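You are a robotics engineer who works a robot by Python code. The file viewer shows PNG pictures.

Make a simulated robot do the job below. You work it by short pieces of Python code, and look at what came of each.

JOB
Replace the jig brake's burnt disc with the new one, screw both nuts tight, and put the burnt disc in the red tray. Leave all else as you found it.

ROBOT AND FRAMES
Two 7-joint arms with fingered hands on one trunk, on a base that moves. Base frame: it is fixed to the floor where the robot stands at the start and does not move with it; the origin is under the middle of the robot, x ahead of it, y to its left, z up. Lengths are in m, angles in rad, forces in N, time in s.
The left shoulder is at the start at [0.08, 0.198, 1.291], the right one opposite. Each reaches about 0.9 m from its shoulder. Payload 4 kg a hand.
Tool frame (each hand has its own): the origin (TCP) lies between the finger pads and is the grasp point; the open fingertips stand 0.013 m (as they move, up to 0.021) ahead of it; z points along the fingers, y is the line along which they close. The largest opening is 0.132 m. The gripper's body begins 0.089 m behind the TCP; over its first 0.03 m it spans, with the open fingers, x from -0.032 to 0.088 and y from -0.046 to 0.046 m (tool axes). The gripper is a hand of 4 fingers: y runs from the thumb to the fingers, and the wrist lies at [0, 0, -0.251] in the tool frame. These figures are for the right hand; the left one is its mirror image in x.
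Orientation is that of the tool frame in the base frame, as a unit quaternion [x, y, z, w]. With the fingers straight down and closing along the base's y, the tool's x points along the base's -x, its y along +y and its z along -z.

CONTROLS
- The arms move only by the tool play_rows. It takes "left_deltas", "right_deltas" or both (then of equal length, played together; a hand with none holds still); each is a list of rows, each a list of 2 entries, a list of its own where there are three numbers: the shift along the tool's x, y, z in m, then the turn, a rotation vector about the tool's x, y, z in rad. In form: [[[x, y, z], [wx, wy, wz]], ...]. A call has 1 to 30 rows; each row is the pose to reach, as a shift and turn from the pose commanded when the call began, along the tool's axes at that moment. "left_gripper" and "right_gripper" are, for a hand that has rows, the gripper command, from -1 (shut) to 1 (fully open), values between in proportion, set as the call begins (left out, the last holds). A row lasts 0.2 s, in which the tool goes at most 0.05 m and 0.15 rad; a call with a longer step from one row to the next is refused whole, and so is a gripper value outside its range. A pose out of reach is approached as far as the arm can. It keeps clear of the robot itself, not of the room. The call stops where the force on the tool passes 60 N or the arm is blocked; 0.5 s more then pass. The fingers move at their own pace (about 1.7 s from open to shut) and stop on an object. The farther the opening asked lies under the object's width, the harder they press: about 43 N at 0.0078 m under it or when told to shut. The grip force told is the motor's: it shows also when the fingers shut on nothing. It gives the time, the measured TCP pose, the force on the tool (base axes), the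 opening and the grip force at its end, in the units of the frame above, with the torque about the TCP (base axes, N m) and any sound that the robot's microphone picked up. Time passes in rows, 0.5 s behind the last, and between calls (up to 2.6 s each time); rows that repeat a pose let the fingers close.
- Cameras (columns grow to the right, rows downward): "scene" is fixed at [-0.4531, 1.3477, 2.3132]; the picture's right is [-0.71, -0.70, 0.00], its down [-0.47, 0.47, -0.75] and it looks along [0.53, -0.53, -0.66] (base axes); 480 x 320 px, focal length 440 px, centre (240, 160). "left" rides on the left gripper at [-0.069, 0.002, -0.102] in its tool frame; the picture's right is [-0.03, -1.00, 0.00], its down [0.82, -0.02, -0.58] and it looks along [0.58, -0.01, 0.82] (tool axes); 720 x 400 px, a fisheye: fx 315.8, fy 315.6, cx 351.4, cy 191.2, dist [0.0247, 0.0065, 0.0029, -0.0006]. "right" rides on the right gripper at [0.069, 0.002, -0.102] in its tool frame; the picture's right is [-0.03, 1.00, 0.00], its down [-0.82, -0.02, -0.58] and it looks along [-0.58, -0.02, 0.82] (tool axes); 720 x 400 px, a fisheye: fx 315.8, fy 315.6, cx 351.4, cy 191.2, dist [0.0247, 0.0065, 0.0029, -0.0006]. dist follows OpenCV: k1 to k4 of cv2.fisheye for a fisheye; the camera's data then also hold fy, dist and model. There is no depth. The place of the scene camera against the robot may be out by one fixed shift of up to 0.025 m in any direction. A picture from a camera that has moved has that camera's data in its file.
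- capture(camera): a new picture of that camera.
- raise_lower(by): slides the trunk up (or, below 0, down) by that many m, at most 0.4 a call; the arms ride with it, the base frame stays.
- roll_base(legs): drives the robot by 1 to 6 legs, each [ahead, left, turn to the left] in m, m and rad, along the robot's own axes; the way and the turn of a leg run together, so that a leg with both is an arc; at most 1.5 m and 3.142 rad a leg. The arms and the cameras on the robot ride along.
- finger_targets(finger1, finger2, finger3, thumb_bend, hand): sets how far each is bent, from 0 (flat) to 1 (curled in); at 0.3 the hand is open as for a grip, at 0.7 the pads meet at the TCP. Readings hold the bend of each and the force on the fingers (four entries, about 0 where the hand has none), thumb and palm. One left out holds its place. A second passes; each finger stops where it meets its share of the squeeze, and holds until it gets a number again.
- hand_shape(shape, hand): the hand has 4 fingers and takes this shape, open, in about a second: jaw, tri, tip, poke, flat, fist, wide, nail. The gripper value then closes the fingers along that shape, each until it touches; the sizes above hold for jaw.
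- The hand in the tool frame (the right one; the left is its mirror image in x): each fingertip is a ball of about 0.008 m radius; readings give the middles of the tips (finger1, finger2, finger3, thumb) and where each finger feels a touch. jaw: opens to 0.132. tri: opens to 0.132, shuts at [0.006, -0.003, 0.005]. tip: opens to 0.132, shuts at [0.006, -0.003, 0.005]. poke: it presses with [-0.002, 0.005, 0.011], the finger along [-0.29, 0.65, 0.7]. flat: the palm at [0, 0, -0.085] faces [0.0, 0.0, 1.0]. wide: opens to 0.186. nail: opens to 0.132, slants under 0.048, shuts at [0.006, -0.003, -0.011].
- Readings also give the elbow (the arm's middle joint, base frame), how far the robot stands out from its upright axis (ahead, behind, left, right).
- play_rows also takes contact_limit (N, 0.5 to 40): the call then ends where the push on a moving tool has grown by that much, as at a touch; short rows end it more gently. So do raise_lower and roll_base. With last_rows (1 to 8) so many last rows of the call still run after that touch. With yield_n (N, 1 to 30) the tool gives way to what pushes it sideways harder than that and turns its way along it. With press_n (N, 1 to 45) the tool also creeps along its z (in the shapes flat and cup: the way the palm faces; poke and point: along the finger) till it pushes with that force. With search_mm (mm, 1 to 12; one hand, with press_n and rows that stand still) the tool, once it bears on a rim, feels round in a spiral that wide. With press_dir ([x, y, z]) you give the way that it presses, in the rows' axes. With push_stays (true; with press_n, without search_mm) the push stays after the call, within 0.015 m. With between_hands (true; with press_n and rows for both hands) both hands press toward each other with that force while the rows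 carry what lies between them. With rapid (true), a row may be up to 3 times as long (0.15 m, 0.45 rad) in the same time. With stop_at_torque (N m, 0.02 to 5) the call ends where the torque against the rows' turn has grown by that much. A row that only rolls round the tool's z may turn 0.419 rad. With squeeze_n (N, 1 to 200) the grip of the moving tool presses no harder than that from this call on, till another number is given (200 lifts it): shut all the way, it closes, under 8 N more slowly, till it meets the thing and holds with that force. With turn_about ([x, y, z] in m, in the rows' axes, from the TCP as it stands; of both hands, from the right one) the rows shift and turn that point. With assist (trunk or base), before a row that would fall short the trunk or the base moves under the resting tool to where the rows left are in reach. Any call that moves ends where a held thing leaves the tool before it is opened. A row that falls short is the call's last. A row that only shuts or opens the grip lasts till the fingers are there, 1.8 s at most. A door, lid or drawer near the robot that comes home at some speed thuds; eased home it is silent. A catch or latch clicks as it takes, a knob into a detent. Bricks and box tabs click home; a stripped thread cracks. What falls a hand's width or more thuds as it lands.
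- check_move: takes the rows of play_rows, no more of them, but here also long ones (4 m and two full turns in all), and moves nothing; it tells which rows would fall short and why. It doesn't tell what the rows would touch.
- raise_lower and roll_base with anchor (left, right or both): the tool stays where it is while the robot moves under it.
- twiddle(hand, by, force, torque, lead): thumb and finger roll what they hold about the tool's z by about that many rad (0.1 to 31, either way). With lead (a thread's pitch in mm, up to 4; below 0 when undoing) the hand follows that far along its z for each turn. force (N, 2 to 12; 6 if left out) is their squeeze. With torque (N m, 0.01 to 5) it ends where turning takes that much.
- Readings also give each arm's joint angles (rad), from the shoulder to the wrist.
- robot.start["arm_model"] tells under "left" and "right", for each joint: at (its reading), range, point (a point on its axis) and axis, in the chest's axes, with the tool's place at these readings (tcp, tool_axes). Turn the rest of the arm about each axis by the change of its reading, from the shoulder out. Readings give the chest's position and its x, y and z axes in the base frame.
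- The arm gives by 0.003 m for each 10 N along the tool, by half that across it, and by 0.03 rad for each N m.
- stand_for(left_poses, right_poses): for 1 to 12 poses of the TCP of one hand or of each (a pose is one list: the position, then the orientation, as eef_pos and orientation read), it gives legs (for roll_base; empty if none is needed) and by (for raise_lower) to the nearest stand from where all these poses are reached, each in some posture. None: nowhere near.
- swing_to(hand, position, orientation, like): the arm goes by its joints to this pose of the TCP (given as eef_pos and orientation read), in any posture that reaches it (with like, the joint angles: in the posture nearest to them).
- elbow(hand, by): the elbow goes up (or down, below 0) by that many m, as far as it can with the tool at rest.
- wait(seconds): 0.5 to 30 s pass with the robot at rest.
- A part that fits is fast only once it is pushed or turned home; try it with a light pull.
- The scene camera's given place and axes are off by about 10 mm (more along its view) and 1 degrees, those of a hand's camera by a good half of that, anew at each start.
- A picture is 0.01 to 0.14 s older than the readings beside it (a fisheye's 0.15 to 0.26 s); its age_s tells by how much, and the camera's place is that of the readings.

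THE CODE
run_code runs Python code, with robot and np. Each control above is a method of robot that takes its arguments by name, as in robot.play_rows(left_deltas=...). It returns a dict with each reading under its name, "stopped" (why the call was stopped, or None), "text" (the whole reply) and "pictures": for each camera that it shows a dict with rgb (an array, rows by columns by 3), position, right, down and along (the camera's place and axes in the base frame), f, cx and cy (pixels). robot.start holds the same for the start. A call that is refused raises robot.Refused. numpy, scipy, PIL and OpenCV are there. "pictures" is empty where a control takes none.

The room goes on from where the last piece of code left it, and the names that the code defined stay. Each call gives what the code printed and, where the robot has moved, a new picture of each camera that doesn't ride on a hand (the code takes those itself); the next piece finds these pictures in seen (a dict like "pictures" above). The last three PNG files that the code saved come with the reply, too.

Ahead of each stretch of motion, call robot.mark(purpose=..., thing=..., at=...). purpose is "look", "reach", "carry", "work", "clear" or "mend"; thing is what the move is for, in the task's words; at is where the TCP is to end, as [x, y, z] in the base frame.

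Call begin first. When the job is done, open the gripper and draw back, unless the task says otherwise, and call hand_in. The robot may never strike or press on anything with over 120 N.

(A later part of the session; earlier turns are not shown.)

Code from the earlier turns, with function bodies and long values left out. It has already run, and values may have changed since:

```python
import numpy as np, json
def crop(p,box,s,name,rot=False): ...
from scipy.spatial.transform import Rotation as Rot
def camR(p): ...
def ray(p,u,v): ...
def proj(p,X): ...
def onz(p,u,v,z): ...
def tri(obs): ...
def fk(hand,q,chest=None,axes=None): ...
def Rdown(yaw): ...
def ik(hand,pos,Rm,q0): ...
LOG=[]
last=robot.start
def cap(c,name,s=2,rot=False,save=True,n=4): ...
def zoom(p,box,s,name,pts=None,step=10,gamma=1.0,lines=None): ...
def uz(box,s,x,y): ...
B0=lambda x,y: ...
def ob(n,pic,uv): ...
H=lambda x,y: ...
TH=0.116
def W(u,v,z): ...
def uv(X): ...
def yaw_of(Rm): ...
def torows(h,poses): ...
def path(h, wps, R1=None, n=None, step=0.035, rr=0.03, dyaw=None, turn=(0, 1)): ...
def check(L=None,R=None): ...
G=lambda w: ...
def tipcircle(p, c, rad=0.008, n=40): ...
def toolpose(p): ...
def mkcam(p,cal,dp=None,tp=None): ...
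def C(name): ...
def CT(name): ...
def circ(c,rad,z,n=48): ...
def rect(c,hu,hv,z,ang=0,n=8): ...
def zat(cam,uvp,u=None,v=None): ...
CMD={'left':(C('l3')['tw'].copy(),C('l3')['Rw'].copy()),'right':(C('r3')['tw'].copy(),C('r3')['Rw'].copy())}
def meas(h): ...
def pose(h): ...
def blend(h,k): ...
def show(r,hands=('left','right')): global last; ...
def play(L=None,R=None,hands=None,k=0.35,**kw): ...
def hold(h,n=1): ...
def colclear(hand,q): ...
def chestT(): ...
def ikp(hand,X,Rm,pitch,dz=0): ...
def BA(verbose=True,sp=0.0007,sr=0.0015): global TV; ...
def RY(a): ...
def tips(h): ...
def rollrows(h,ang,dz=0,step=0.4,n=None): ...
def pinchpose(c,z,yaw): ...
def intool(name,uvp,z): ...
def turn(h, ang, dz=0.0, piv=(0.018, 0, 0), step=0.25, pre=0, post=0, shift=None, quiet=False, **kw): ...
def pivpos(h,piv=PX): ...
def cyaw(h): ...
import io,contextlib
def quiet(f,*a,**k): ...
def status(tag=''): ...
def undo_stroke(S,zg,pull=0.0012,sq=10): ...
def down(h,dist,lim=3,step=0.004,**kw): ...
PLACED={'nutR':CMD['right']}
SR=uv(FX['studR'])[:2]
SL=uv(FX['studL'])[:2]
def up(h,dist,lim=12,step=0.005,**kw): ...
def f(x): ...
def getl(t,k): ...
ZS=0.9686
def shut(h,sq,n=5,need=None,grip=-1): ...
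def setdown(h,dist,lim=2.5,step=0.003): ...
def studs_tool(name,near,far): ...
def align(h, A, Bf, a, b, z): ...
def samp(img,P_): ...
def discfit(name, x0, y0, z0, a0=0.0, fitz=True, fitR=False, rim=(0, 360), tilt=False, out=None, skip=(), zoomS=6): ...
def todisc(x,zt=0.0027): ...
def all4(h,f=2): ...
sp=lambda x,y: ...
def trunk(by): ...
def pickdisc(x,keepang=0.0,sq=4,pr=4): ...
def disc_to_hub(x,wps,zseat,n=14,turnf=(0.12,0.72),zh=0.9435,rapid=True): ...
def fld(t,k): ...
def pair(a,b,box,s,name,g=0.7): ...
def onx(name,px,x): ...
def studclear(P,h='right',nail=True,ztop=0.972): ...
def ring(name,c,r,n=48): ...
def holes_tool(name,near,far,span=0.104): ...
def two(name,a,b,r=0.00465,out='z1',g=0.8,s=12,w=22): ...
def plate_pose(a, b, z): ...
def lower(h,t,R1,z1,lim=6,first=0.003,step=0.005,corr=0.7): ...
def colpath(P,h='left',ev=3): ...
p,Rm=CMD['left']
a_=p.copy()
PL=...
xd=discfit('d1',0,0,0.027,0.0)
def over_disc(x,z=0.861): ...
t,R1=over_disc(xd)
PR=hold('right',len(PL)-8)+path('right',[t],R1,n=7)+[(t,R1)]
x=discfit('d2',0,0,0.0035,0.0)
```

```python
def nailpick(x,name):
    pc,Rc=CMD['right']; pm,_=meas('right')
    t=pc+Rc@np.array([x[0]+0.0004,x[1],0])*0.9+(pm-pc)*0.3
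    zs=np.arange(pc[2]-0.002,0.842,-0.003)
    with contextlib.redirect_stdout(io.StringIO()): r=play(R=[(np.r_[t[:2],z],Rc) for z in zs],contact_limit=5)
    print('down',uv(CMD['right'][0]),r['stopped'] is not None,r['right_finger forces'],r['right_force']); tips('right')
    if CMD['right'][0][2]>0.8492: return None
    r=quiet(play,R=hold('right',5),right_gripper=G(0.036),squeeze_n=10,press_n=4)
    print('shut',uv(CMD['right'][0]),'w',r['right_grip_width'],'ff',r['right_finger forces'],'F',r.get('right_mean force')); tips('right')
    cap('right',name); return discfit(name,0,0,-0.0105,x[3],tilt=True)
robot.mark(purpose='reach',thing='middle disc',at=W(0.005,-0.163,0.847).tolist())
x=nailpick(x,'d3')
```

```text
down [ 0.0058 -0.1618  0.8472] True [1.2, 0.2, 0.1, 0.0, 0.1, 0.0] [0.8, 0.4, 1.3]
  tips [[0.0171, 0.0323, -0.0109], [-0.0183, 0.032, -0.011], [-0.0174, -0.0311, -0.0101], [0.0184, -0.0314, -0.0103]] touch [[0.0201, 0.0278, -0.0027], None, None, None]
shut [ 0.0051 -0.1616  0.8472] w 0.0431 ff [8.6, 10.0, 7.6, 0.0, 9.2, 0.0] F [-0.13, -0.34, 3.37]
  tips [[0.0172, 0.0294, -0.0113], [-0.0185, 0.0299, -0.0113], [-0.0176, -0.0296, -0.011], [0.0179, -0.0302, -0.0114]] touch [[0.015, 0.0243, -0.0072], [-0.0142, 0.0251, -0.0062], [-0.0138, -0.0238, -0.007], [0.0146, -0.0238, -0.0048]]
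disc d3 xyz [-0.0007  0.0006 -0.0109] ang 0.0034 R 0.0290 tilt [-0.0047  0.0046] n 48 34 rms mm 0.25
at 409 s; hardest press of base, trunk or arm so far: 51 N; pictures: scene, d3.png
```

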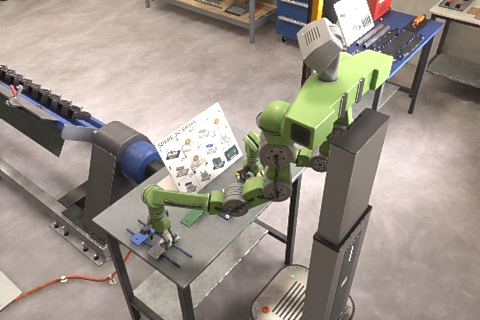

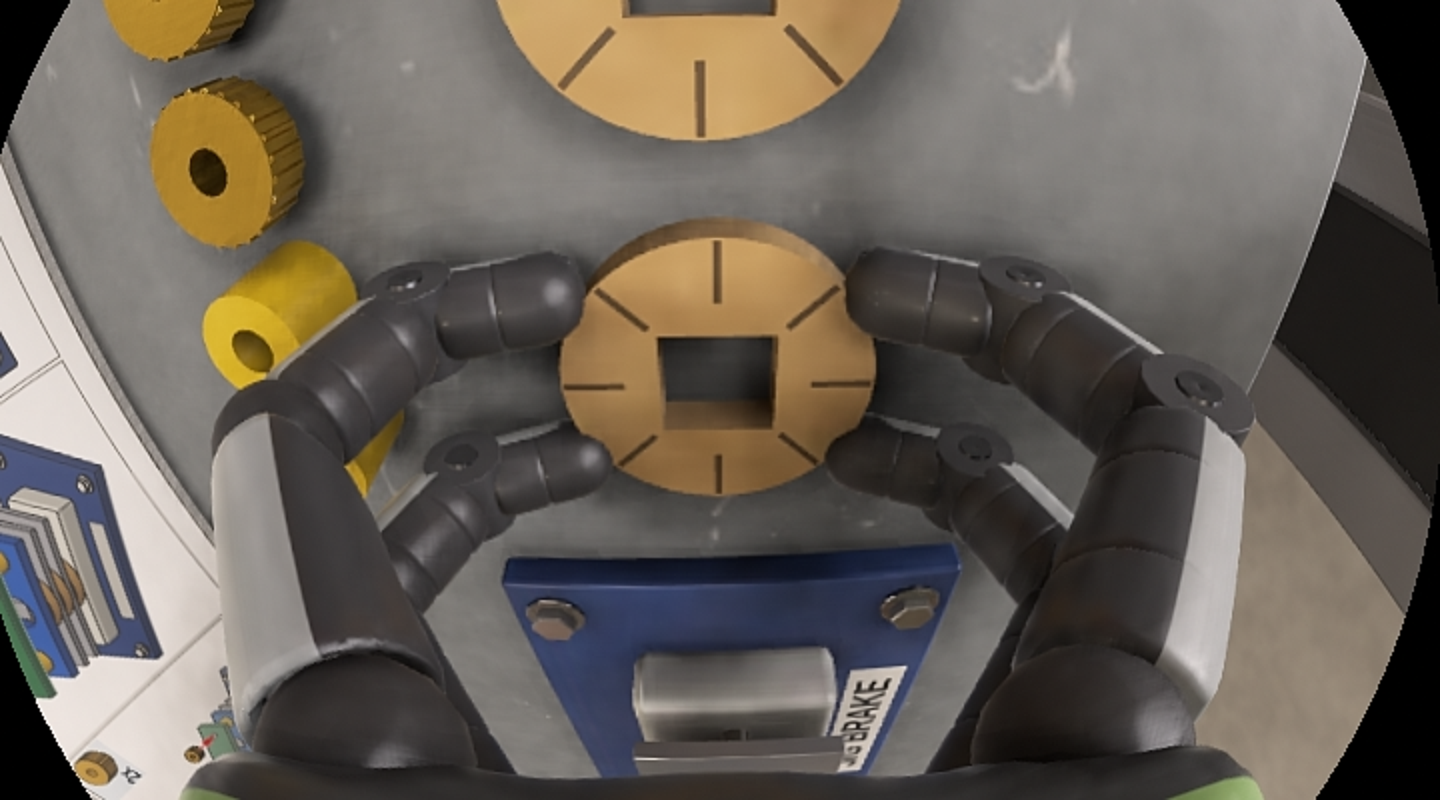

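```python
HUB=(0.0023,-0.0013)
def disc_on(x,thing,ztop,name):
    R1=RY(x[3]); t=W(*HUB,0.931)-R1@np.array([x[0],x[1],0]); zs=ztop+x[2]
    robot.mark(purpose='carry',thing=thing,at=np.r_[t[:2],zs].tolist())
    p,Rm=CMD['right']; a_=p.copy(); a_[2]=0.99; b_=t.copy(); b_[2]=0.99
    P=path('right',[a_,b_,t],R1,step=0.022,rr=[0.045,0.014])
    for p_,_ in P:
        q=uv(p_)
        assert not (abs(q[1]-SR[1])<0.036 and q[2]<0.978), q
    r=quiet(play,R=P+[P[-1]])
    if r['stopped']: return r
    cap('right',name,save=False); x2=discfit(name,x[0],x[1],x[2],x[3],tilt=True)
    t=W(*HUB,0.931)-R1@np.array([x2[0],x2[1],0])
    r=lower('right',t,R1,zs-0.002,lim=5,step=0.004)
    cap('right',name+'b'); p,Rm=meas('right'); print('disc top',p[2]-x2[2],'want',ztop)
    return r
r=disc_on(x,'middle disc',0.9017,'d4')
```

```text
disc d4 xyz [-0.0006  0.0006 -0.0106] ang 0.0067 R 0.0290 tilt [-0.0067 -0.0005] n 48 34 rms mm 0.24
t 416.8 stopped stopped in row 11 (right hand): the force on the tool changed by as much as was asked; the commanded pose now lies on the row's line, as far along as the tool got chest z 1.4097
right uvz [ 0.003  -0.0021  0.8914] (cmd [ 0.0027 -0.0018  0.8888] ) yaw 0.004 tilt [-0.004  0.003] F [0.7, -0.1, -0.8] T [0.0, 0.01, 0.03] w 0.0424 gf 10.4 ff [9.0, 9.5, 7.3, 0.0, 10.8, 0.1] q [-0.73, 0.103, 0.234, 1.508, 2.285, 2.334, -0.138]
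  >> hardest press of base, trunk or arm so far: 51 N | stops so far: 1 | stopped in row 11 (right hand): the force on the tool changed by as much as was asked; the commanded pose now lies on the row's line, as far along as the tool got

lower right [ 0.003  -0.0021  0.8914] stopped F [0.7, -0.1, -0.8] T [0.0, 0.01, 0.03] ff [9.0, 9.5, 7.3, 0.0, 10.8, 0.1]
disc top 0.9020364103422664 want 0.9017
at 417 s; hardest press of base, trunk or arm so far: 51 N; pictures: scene, d4b.png
```

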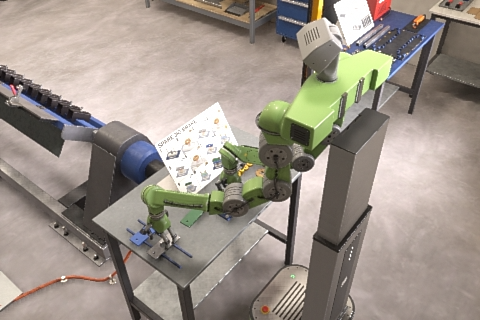

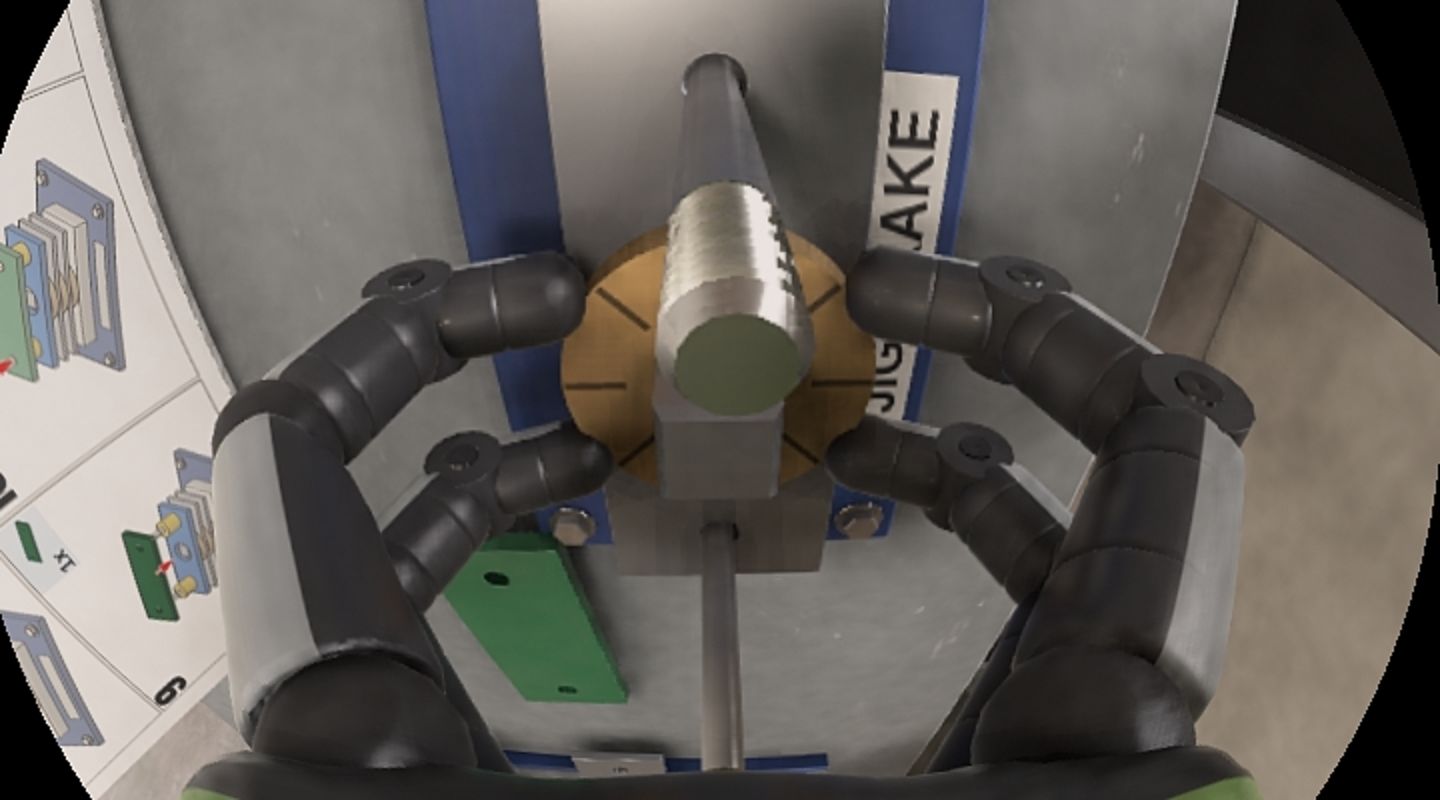

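```python
a,b=holes_tool('l5',H(725.5,82.5),H(717,456.5)); print(a,b); two('l5',a,b)
def over_plate(a,b,z,off=0.0):
    p,Rm=meas('left'); pc,Rc=CMD['left']; m=(a+b)/2; ang=np.arctan2(*(b-a)[[1,0]])
    t=p+Rm@np.r_[m[0]+off,m[1],0]; t=t+(pc-p)*0.3; t[2]=z
    print('plate top z %.4f'%(p[2]-m[2]),'target',uv(t),'turn',ang)
    return t,Rm@Rot.from_rotvec([0,0,ang]).as_matrix()
tl,Rl=over_plate(a,b,0.8662); Rl=RY((yaw_of(Rl)-TH-np.pi/2+np.pi)%(2*np.pi)-np.pi)
p,Rm=CMD['right']; a_=p.copy(); a_[2]=0.925
PR=hold('right',2)+path('right',[a_,W(0.004,-0.11,0.925),W(0.005,-0.2352,0.915),W(0.005,-0.2352,0.883)],RY(-0.03),step=0.03,rr=[0.02,0.03,0.025])
PL=hold('left',len(PR)-8)+path('left',[tl],Rl,n=7)+[(tl,Rl)]
print(len(PR),studclear(PR))
```

```text
[-0.0515  0.001   0.0347] [0.0525 0.0003 0.0347]
plate top z 0.8629 target [0.0606 0.3682 0.8662] turn -0.006236611221714376
15 [0.025 0.025 0.027 0.031 0.02  0.019 0.016 0.03  0.053 0.079 0.103 0.128 0.143 0.143 0.143]
at 417 s; hardest press of base, trunk or arm so far: 51 N; pictures: z1.png
```

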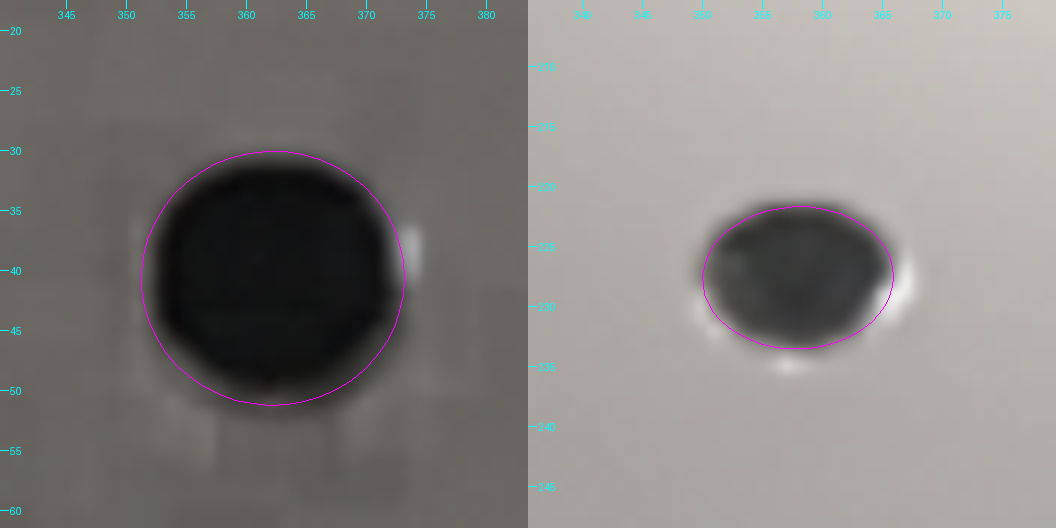

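```python
robot.mark(purpose='reach',thing='upper steel plate',at=tl.tolist())
r=play(L=PL,R=PR,right_gripper=G(0.051))
print(shut('left',14,grip=G(0.045))); tips('left')
cap('left','l6',n=6); cap('right','d5',save=False); xd=discfit('d5',0,0,0.026,0.0)
```

```text
t 421.5 stopped None chest z 1.4091
left uvz [0.0602 0.3694 0.8655] (cmd [0.0606 0.3682 0.8662] ) yaw -0.002 tilt [0.001 0.002] F [-0.1, -0.2, -0.3] T [-0.04, 0.03, -0.03] w 0.0706 gf 0.0 ff [0.1, 0.1, 0.1, 0.0, 0.1, 0.0] q [0.604, -0.024, 0.754, 0.885, 2.498, 1.967, -1.248]
right uvz [ 0.0052 -0.2359  0.8814] (cmd [ 0.005  -0.2352  0.883 ] ) yaw -0.028 tilt [ 0.005 -0.005] F [-0.3, -0.7, -0.4] T [0.02, -0.02, 0.01] w 0.0502 gf 0.0 ff [0.0, 0.1, 0.1, 0.0, 0.1, 0.0] q [-0.138, -0.274, 0.37, 1.756, 2.269, 2.342, -0.703]
  >> hardest press of base, trunk or arm so far: 51 N | stops so far: 1
shut left w 0.0495 gf 14.1 ff [11.9, 11.5, 11.7, 0.0, 11.2, 0.0] F [-0.1, 0.11, -0.01]
True
  tips [[-0.0183, 0.032, 0.0048], [0.0183, 0.0319, 0.0057], [0.0179, -0.0324, 0.0054], [-0.0183, -0.0321, 0.0057]] touch [[-0.0181, 0.0274, 0.0049], [0.0179, 0.0268, 0.0049], [0.0186, -0.0275, 0.0047], [-0.0178, -0.0268, 0.0051]]
disc d5 xyz [-0.0002  0.0004  0.0235] ang 0.0040 R 0.0290 tilt [0. 0.] n 48 35 rms mm 0.07
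at 423 s; hardest press of base, trunk or arm so far: 51 N; pictures: scene, l6.png
```

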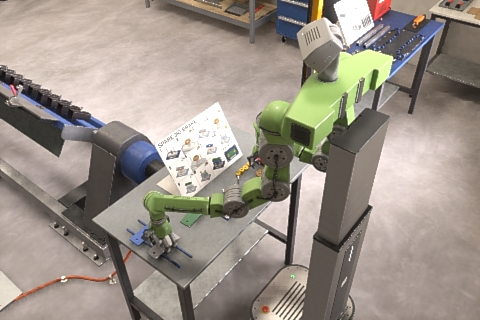

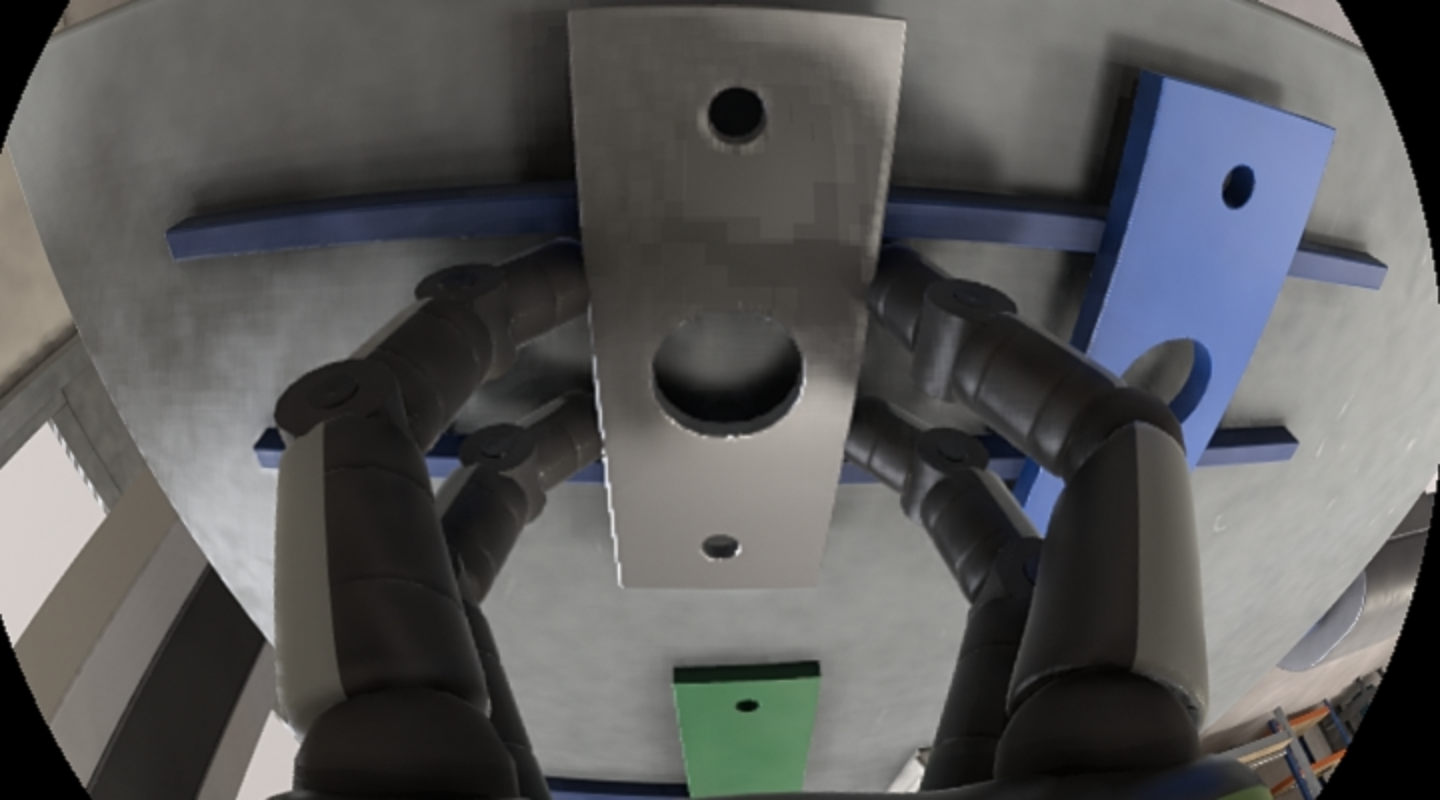

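```python
a,b=holes_tool('l6',H(736.5,116.5),H(720.5,546.5)); print(a,b); two('l6',a,b,out='z2')
def plate_carry(a,b,thing,zseat,name,wps=None):
    t,R1=plate_pose(a,b,0.9825+a[2]); robot.mark(purpose='carry',thing=thing,at=np.r_[t[:2],zseat].tolist())
    p,Rm=CMD['left']; a_=p.copy(); a_[2]=0.925; b_=t.copy(); b_[2]=0.999
    P=path('left',(wps or [a_,W(0.066,0.22,0.99),W(0.05,0.12,1.002)])+[b_,t],R1,step=0.026,rr=[0.035,0.05,0.05,0.008],turn=(0.15,0.8))
    print(len(P),colpath(P))
    assert len(P)<=29
    r=quiet(play,L=P+[P[-1]])
    cap('left',name,n=6); print('at',uv(meas('left')[0]),'want',uv(t),'stud px',proj(C(name),W(*SL,ZS)),last['left_finger forces'])
    two(name,a,b)
    return t,R1
t,R1=plate_carry(a,b,'upper steel plate',0.908,'l7')
```

```text
[-0.0504  0.0002  0.0012] [ 0.0536 -0.0001  0.0012]
plate pose [ 0.0027 -0.0001  0.9837] yaw -0.0004 holes at [0.0025 0.0503] [ 0.0028 -0.0537]
23 [0.122, 0.101, 0.062, 0.03, 0.039, 0.069, 0.094, 0.102]
at [ 0.0023 -0.0001  0.9829] want [ 0.0027 -0.0001  0.9837] stud px [[366.9709  51.3726]] [11.8, 11.0, 11.7, 0.0, 11.4, 0.0]
at 429 s; hardest press of base, trunk or arm so far: 51 N; pictures: scene, z2.png, l7.png, z1.png
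```

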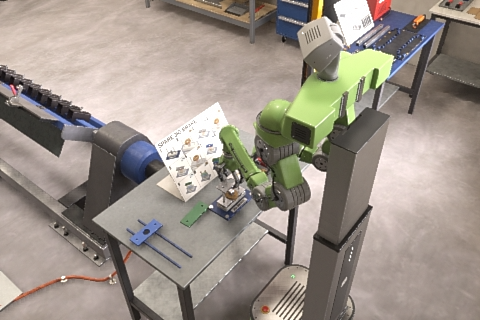

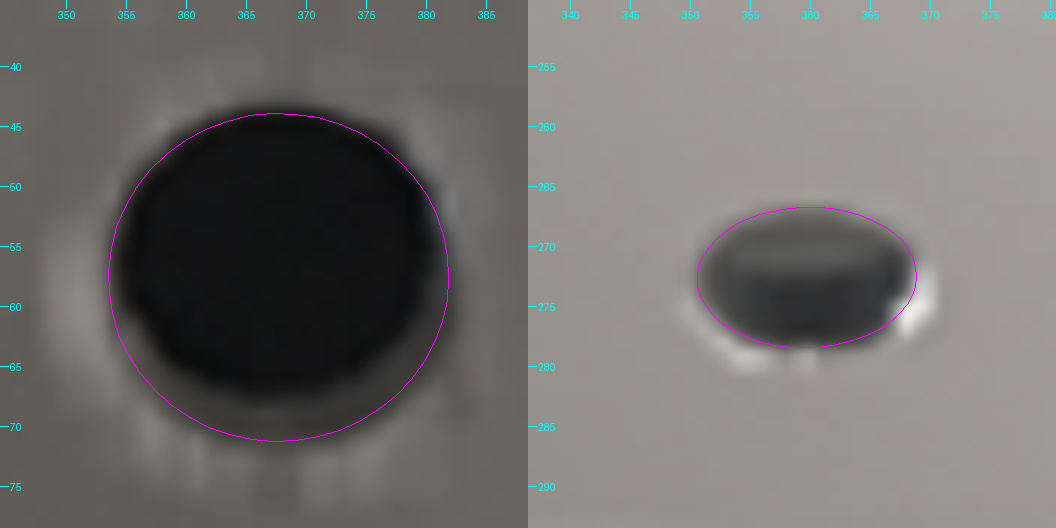

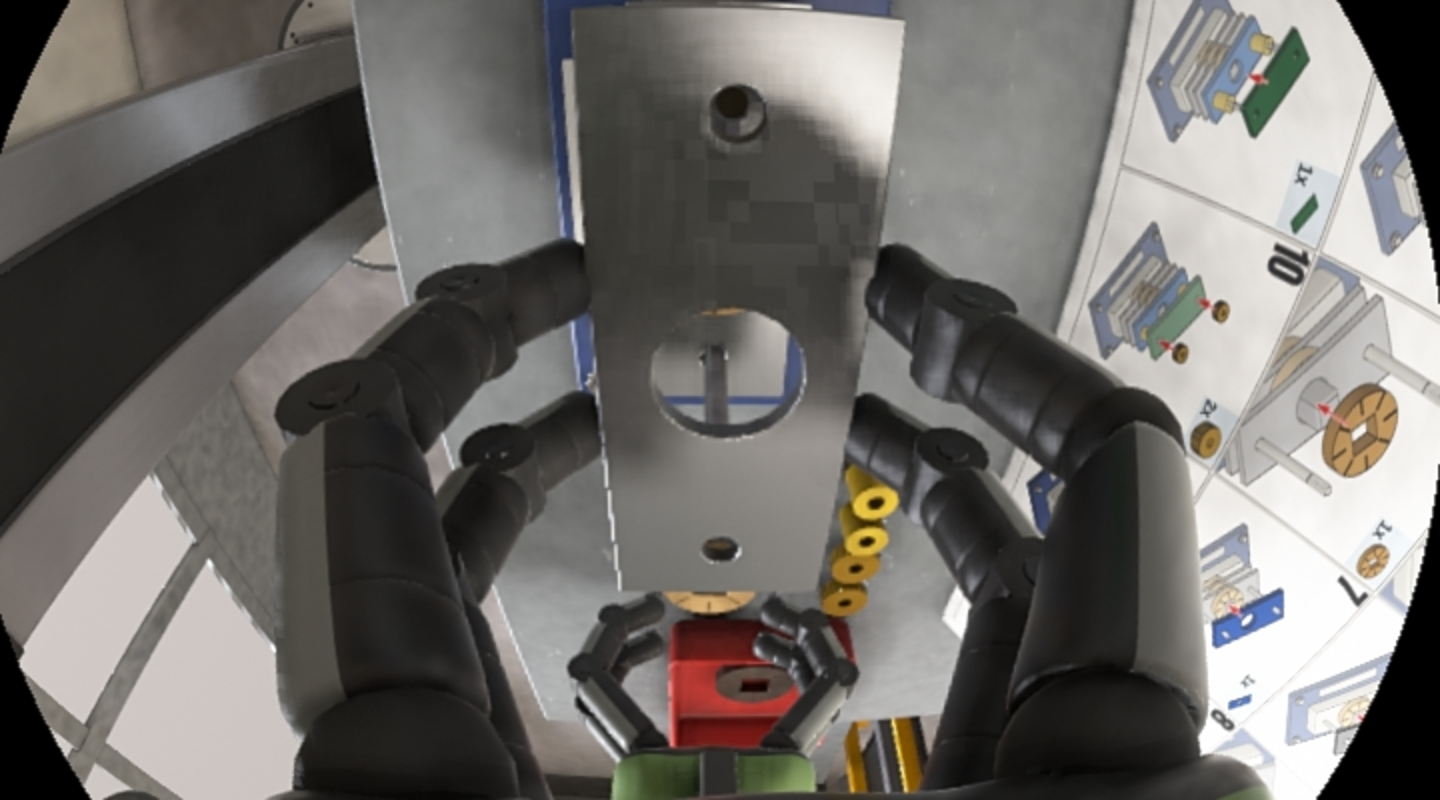

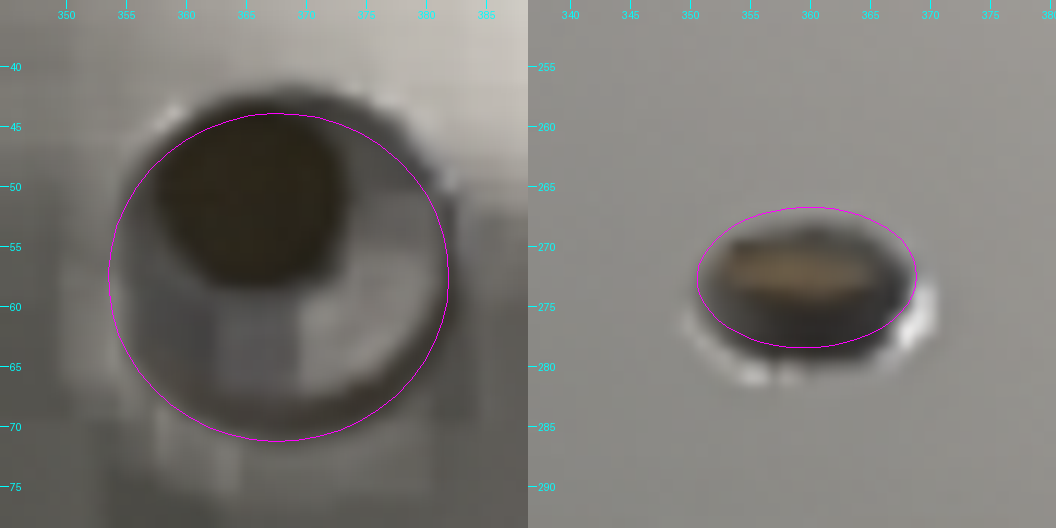

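```python
DU=W(1,0,0)-W(0,0,0); DV=W(0,1,0)-W(0,0,0)
r=lower('left',t-0.0005*DU+0.0003*DV,R1,0.904)
cap('left','l8')
```

```text
t 432.8 stopped stopped in row 17 (left hand): the force on the tool changed by as much as was asked; the commanded pose now lies on the row's line, as far along as the tool got chest z 1.4121
left uvz [0.0034 0.0004 0.9057] (cmd [0.0024 0.     0.904 ] ) yaw -0.001 tilt [-0.     0.002] F [2.3, 0.7, -1.0] T [-0.03, 0.0, 0.0] w 0.0495 gf 3.3 ff [1.2, 0.5, 2.0, 0.0, 1.0, 0.1] q [-0.368, -0.464, 0.859, 1.414, 2.316, 2.272, -0.456]
  >> hardest press of base, trunk or arm so far: 51 N | stops so far: 1 | stopped in row 17 (left hand): the force on the tool changed by as much as was asked; the commanded pose now lies on the row's line, as far along as the tool got

lower left [0.0034 0.0004 0.9057] stopped F [2.3, 0.7, -1.0] T [-0.03, 0.0, 0.0] ff [1.2, 0.5, 2.0, 0.0, 1.0, 0.1]
at 433 s; hardest press of base, trunk or arm so far: 51 N; pictures: scene, l8.png
```

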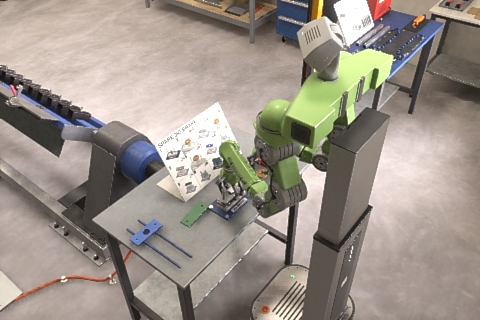

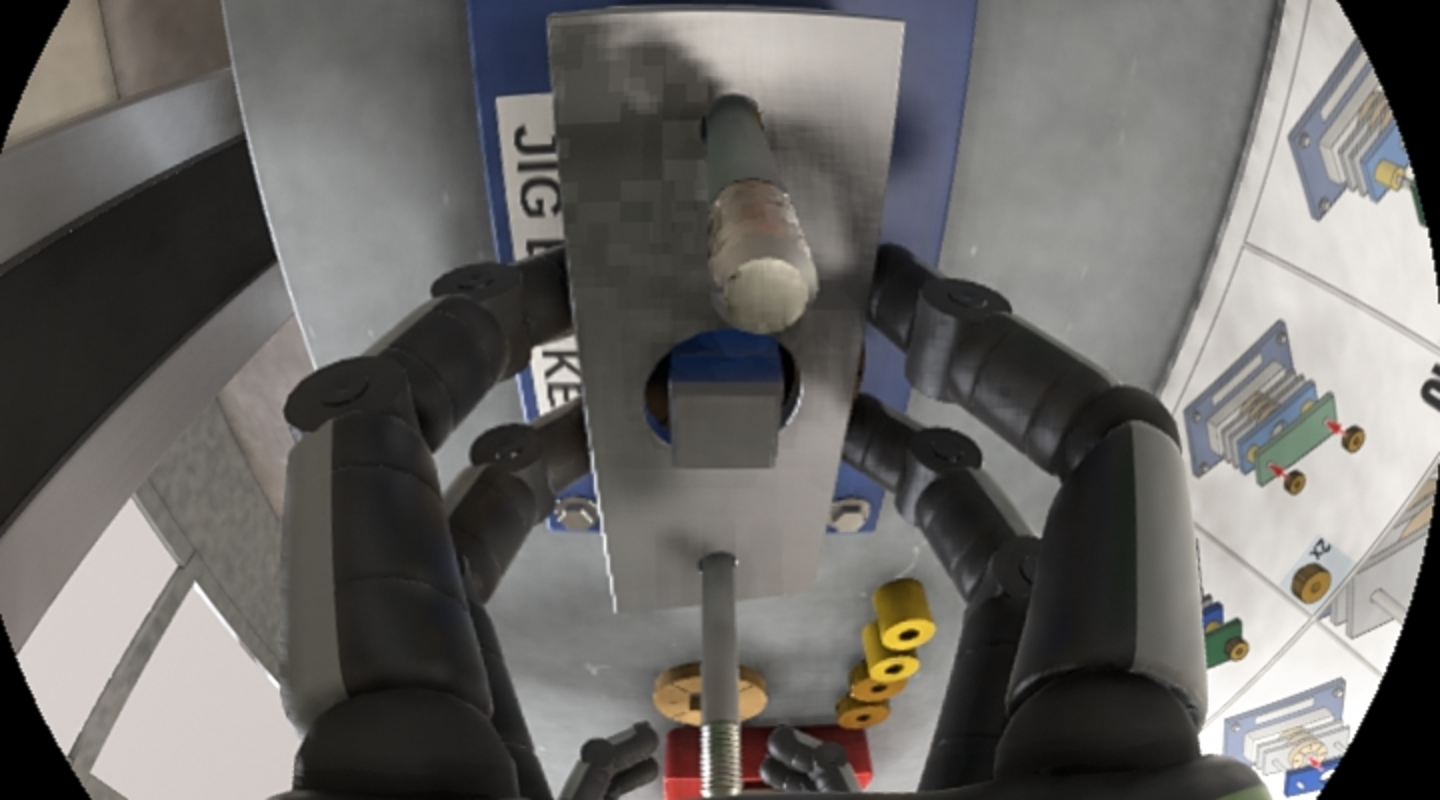

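```python
tips('left')
robot.mark(purpose='clear',thing='upper steel plate',at=W(0.003,0,0.94).tolist())
p,Rm=CMD['left']
r=play(L=[(p-0.001*DU,Rm)]*3,left_gripper=G(0.072),k=0); tips('left')
cap('left','l9')
```

```text
tips [[-0.0181, 0.0301, 0.0032], [0.0183, 0.0309, 0.0034], [0.0179, -0.0324, 0.0054], [-0.0183, -0.0321, 0.0057]] touch [[-0.0172, 0.0269, -0.0006], [0.0167, 0.0262, 0.0025], [0.0184, -0.0259, 0.0026], [-0.0183, -0.0252, 0.0024]]
t 433.9 stopped None chest z 1.4122
left uvz [0.002  0.0003 0.906 ] (cmd [0.0024 0.0004 0.9057] ) yaw -0.001 tilt [0.002 0.001] F [-1.1, -0.2, 0.5] T [0.01, -0.01, -0.01] w 0.0706 gf 0.1 ff [0.0, 0.0, 0.0, 0.0, 0.1, 0.0] q [-0.368, -0.471, 0.859, 1.421, 2.316, 2.271, -0.456]
  >> hardest press of base, trunk or arm so far: 51 N | stops so far: 1
  tips [[-0.0185, 0.0424, 0.0047], [0.018, 0.0432, 0.0049], [0.0179, -0.0441, 0.005], [-0.0185, -0.0437, 0.0048]] touch None
at 434 s; hardest press of base, trunk or arm so far: 51 N; pictures: scene, l9.png
```

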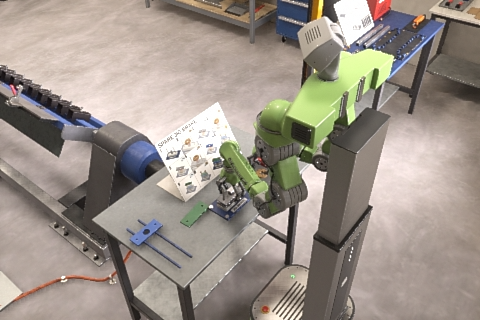

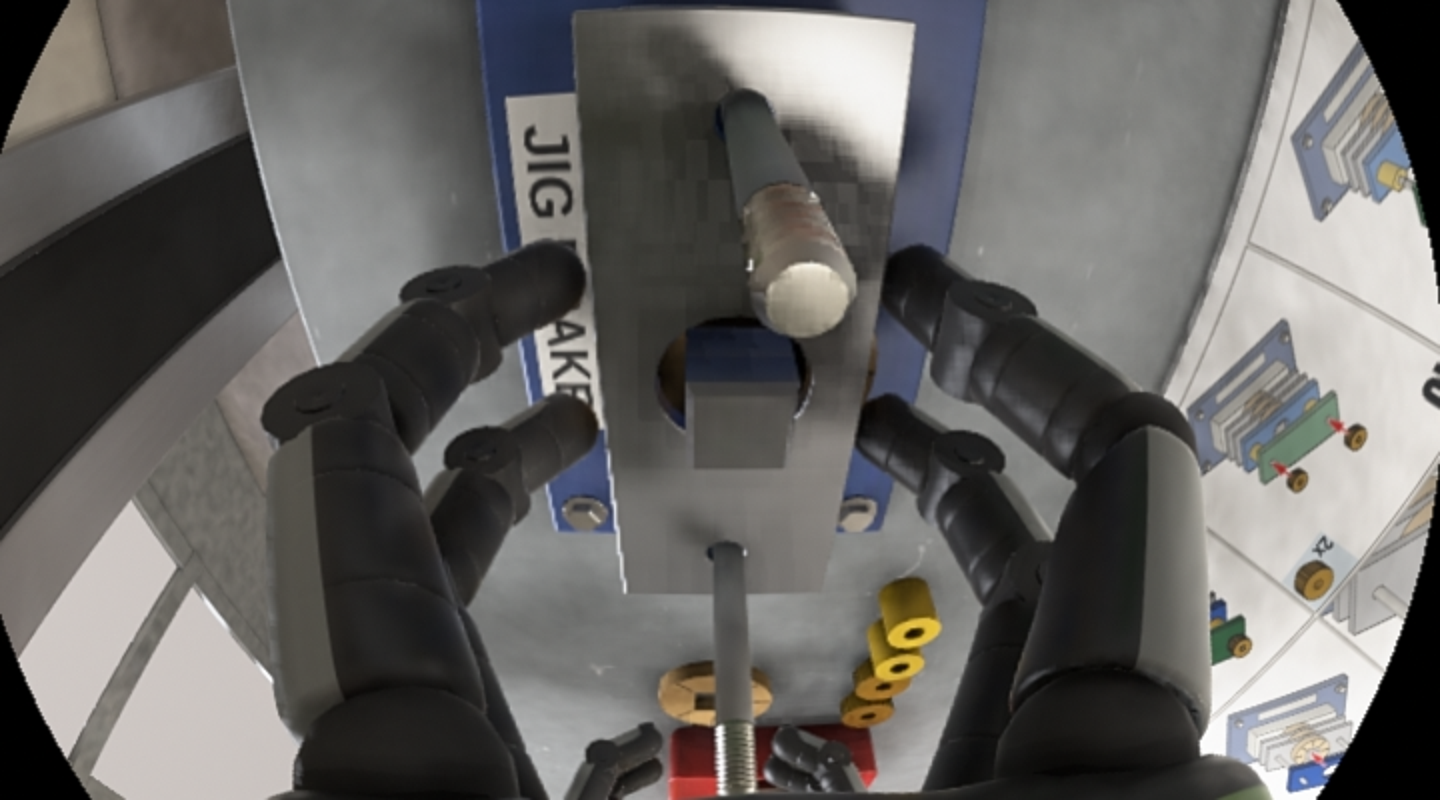

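```python
cap('left','l9',save=False,n=5)
def corners_z(name,px,ref):
    from scipy.optimize import brentq
    def size(z): 
        q=[intool(name,H(*p_),z) for p_ in px]; return (np.linalg.norm(q[0]-q[1]),np.linalg.norm(q[2]-q[3]),np.linalg.norm((q[0]+q[1]-q[2]-q[3])/2))
    if ref is None: return size
    return [brentq(lambda z:size(z)[i]-ref[i],-0.03,0.08) for i in range(3)]
ref=corners_z('l2',[(572,6),(900,17),(622,578),(818,578)],None)(0.0035); print(ref)
zz=corners_z('l9',[(574,12),(915,22),(627,592),(826,591)],ref); print('plate top',meas('left')[0][2]-np.array(zz),'expected ~0.9064')
robot.mark(purpose='reach',thing='blue plate',at=W(0.165,0.3678,0.8665).tolist())
p,Rm=CMD['left']; a_=p.copy(); a_[2]=0.95
PL=path('left',[a_,W(0.006,0.088,0.955),W(0.07,0.16,0.955),W(0.165,0.3678,0.93),W(0.165,0.3678,0.902)],RY(0.003),step=0.032,rr=[0.025,0.025,0.05,0.02])
print(len(PL),colpath(PL,ev=2)); print(studclear(PL,nail=False))
t,R1=over_disc(xd)
PR=hold('right',len(PL)-8)+path('right',[t],R1,n=7)+[(t,R1)]
r=play(L=PL+[PL[-1]],R=PR,right_gripper=G(0.047)); tips('right')
cap('right','d6',save=False); x=discfit('d6',0,0,0.0035,0.0)
cap('left','l10')
```

```text
(np.float64(0.05309881959219541), np.float64(0.054419656130467946), np.float64(0.1393885439670634))
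plate top [0.9071 0.907  0.9068] expected ~0.9064
20 [0.102, 0.101, 0.086, 0.064, 0.048, 0.065, 0.106, 0.161, 0.231, 0.234]
[0.031 0.031 0.029 0.019 0.02  0.014 0.026 0.043 0.067 0.093 0.121 0.15  0.178 0.208 0.237 0.266 0.289 0.298 0.298 0.298]
t 438.9 stopped None chest z 1.4127
left uvz [0.1634 0.3672 0.9013] (cmd [0.165  0.3678 0.902 ] ) yaw 0.008 tilt [ 0.001 -0.   ] F [-1.2, -0.1, -0.3] T [0.01, 0.02, -0.01] w 0.0716 gf 0.1 ff [0.0, 0.0, 0.0, 0.0, 0.1, 0.0] q [0.49, 0.407, 0.52, 0.658, 2.519, 1.927, -1.107]
right uvz [ 0.0053 -0.2365  0.8599] (cmd [ 0.0051 -0.2364  0.861 ] ) yaw -0.029 tilt [ 0.004 -0.005] F [-0.3, -0.5, 0.2] T [0.0, -0.01, 0.01] w 0.0484 gf 0.1 ff [0.1, 0.0, 0.1, 0.1, 0.1, 0.0] q [-0.134, -0.253, 0.307, 1.726, 2.347, 2.222, -0.627]
  >> hardest press of base, trunk or arm so far: 51 N | stops so far: 1
  tips [[0.0179, 0.0308, -0.0108], [-0.0178, 0.0305, -0.0099], [-0.0182, -0.0316, -0.0099], [0.0189, -0.0309, -0.0108]] touch None
disc d6 xyz [-0.0013  0.0002  0.0025] ang 0.0026 R 0.0290 tilt [0. 0.] n 48 35 rms mm 0.06
at 439 s; hardest press of base, trunk or arm so far: 51 N; pictures: scene, l10.png
```

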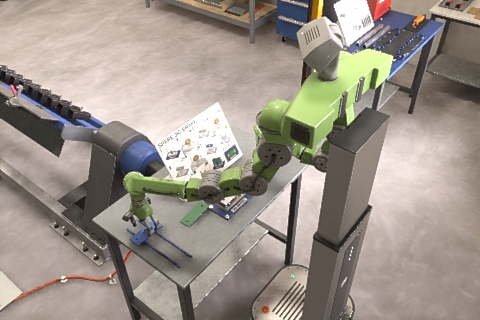

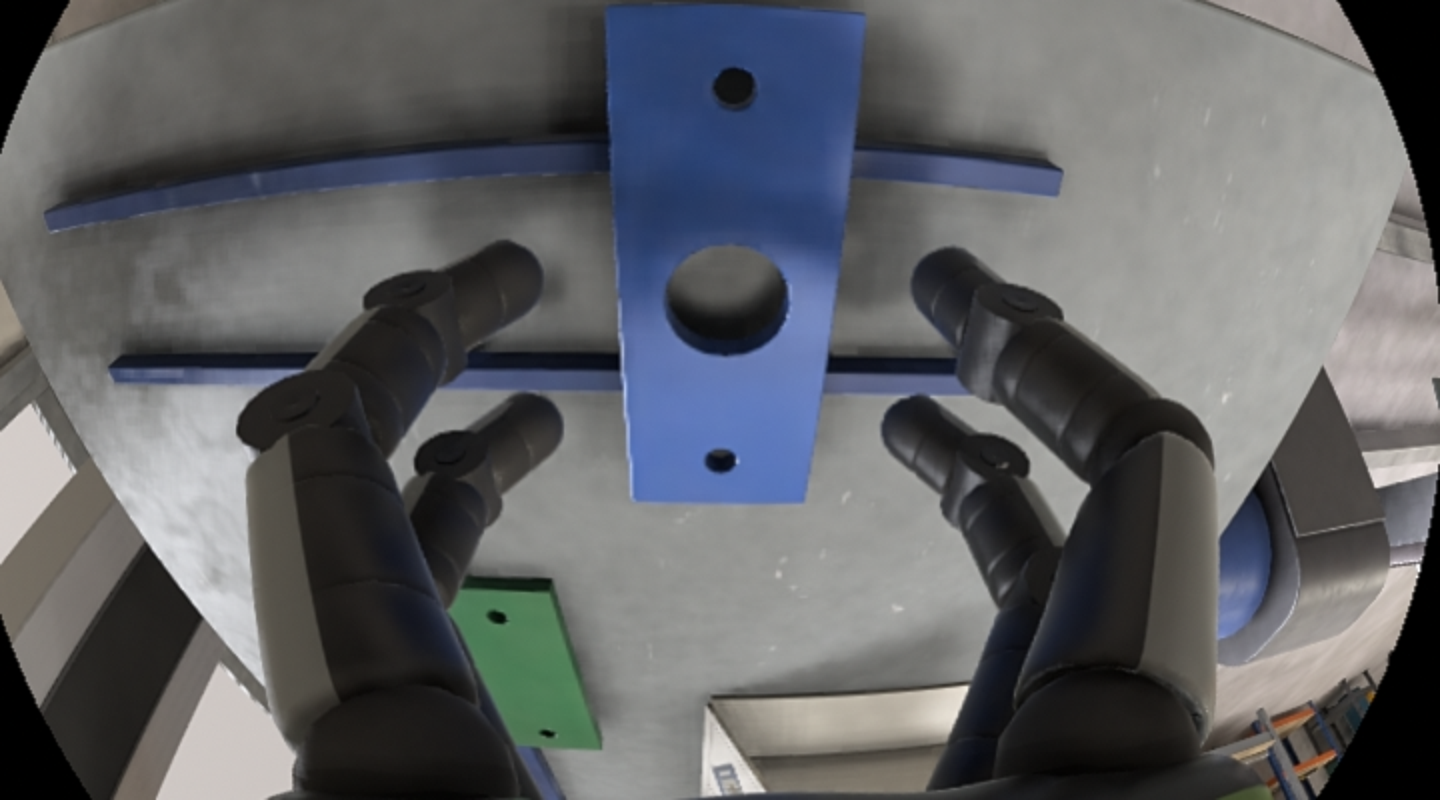

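```python
robot.mark(purpose='reach',thing='top disc',at=W(0.005,-0.235,0.847).tolist())
x=nailpick(x,'d7')
if x is not None and x[2]<-0.0102 and all4('right',5):
    r=disc_on(x,'top disc',0.916,'d8')
```

```text
down [ 0.0061 -0.2365  0.8473] True [0.2, 0.6, 0.0, 0.0, 0.0, 0.0] [-0.9, 0.3, 0.2]
  tips [[0.0177, 0.0316, -0.0114], [-0.018, 0.0322, -0.0108], [-0.0182, -0.032, -0.011], [0.0189, -0.0309, -0.0108]] touch [None, [-0.0191, 0.0272, -0.0024], None, None]
shut [ 0.0061 -0.2357  0.8466] w 0.0421 ff [8.3, 10.2, 7.0, 0.1, 9.2, 0.0] F [-0.48, -0.64, 3.35]
  tips [[0.0173, 0.0289, -0.0107], [-0.0174, 0.0293, -0.0103], [-0.018, -0.0293, -0.0109], [0.0191, -0.0296, -0.0112]] touch [[0.0134, 0.0256, -0.007], [-0.0148, 0.0251, -0.0055], [-0.0139, -0.024, -0.0067], [0.0147, -0.024, -0.0057]]
disc d7 xyz [-0.0006  0.0002 -0.0104] ang 0.0064 R 0.0290 tilt [-0.0047 -0.0033] n 48 33 rms mm 0.21
disc d8 xyz [-0.0007  0.0001 -0.0101] ang 0.0072 R 0.0290 tilt [-0.0064 -0.0058] n 48 33 rms mm 0.20
t 449.9 stopped stopped in row 7 (right hand): the force on the tool changed by as much as was asked; the commanded pose now lies on the row's line, as far along as the tool got chest z 1.4121
right uvz [ 0.003  -0.0018  0.9057] (cmd [ 0.0023 -0.002   0.9036] ) yaw 0.005 tilt [-0.004 -0.   ] F [0.4, -0.6, -0.3] T [0.0, 0.01, 0.01] w 0.0415 gf 9.8 ff [9.2, 8.8, 7.5, 0.0, 9.1, 0.0] q [-0.733, 0.099, 0.257, 1.522, 2.236, 2.396, -0.178]
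  >> hardest press of base, trunk or arm so far: 51 N | stops so far: 1 | stopped in row 7 (right hand): the force on the tool changed by as much as was asked; the commanded pose now lies on the row's line, as far along as the tool got

lower right [ 0.003  -0.0018  0.9057] stopped F [0.4, -0.6, -0.3] T [0.0, 0.01, 0.01] ff [9.2, 8.8, 7.5, 0.0, 9.1, 0.0]
disc top 0.915748437028838 want 0.916
at 450 s; hardest press of base, trunk or arm so far: 51 N; pictures: scene, d7.png, d8b.png
```

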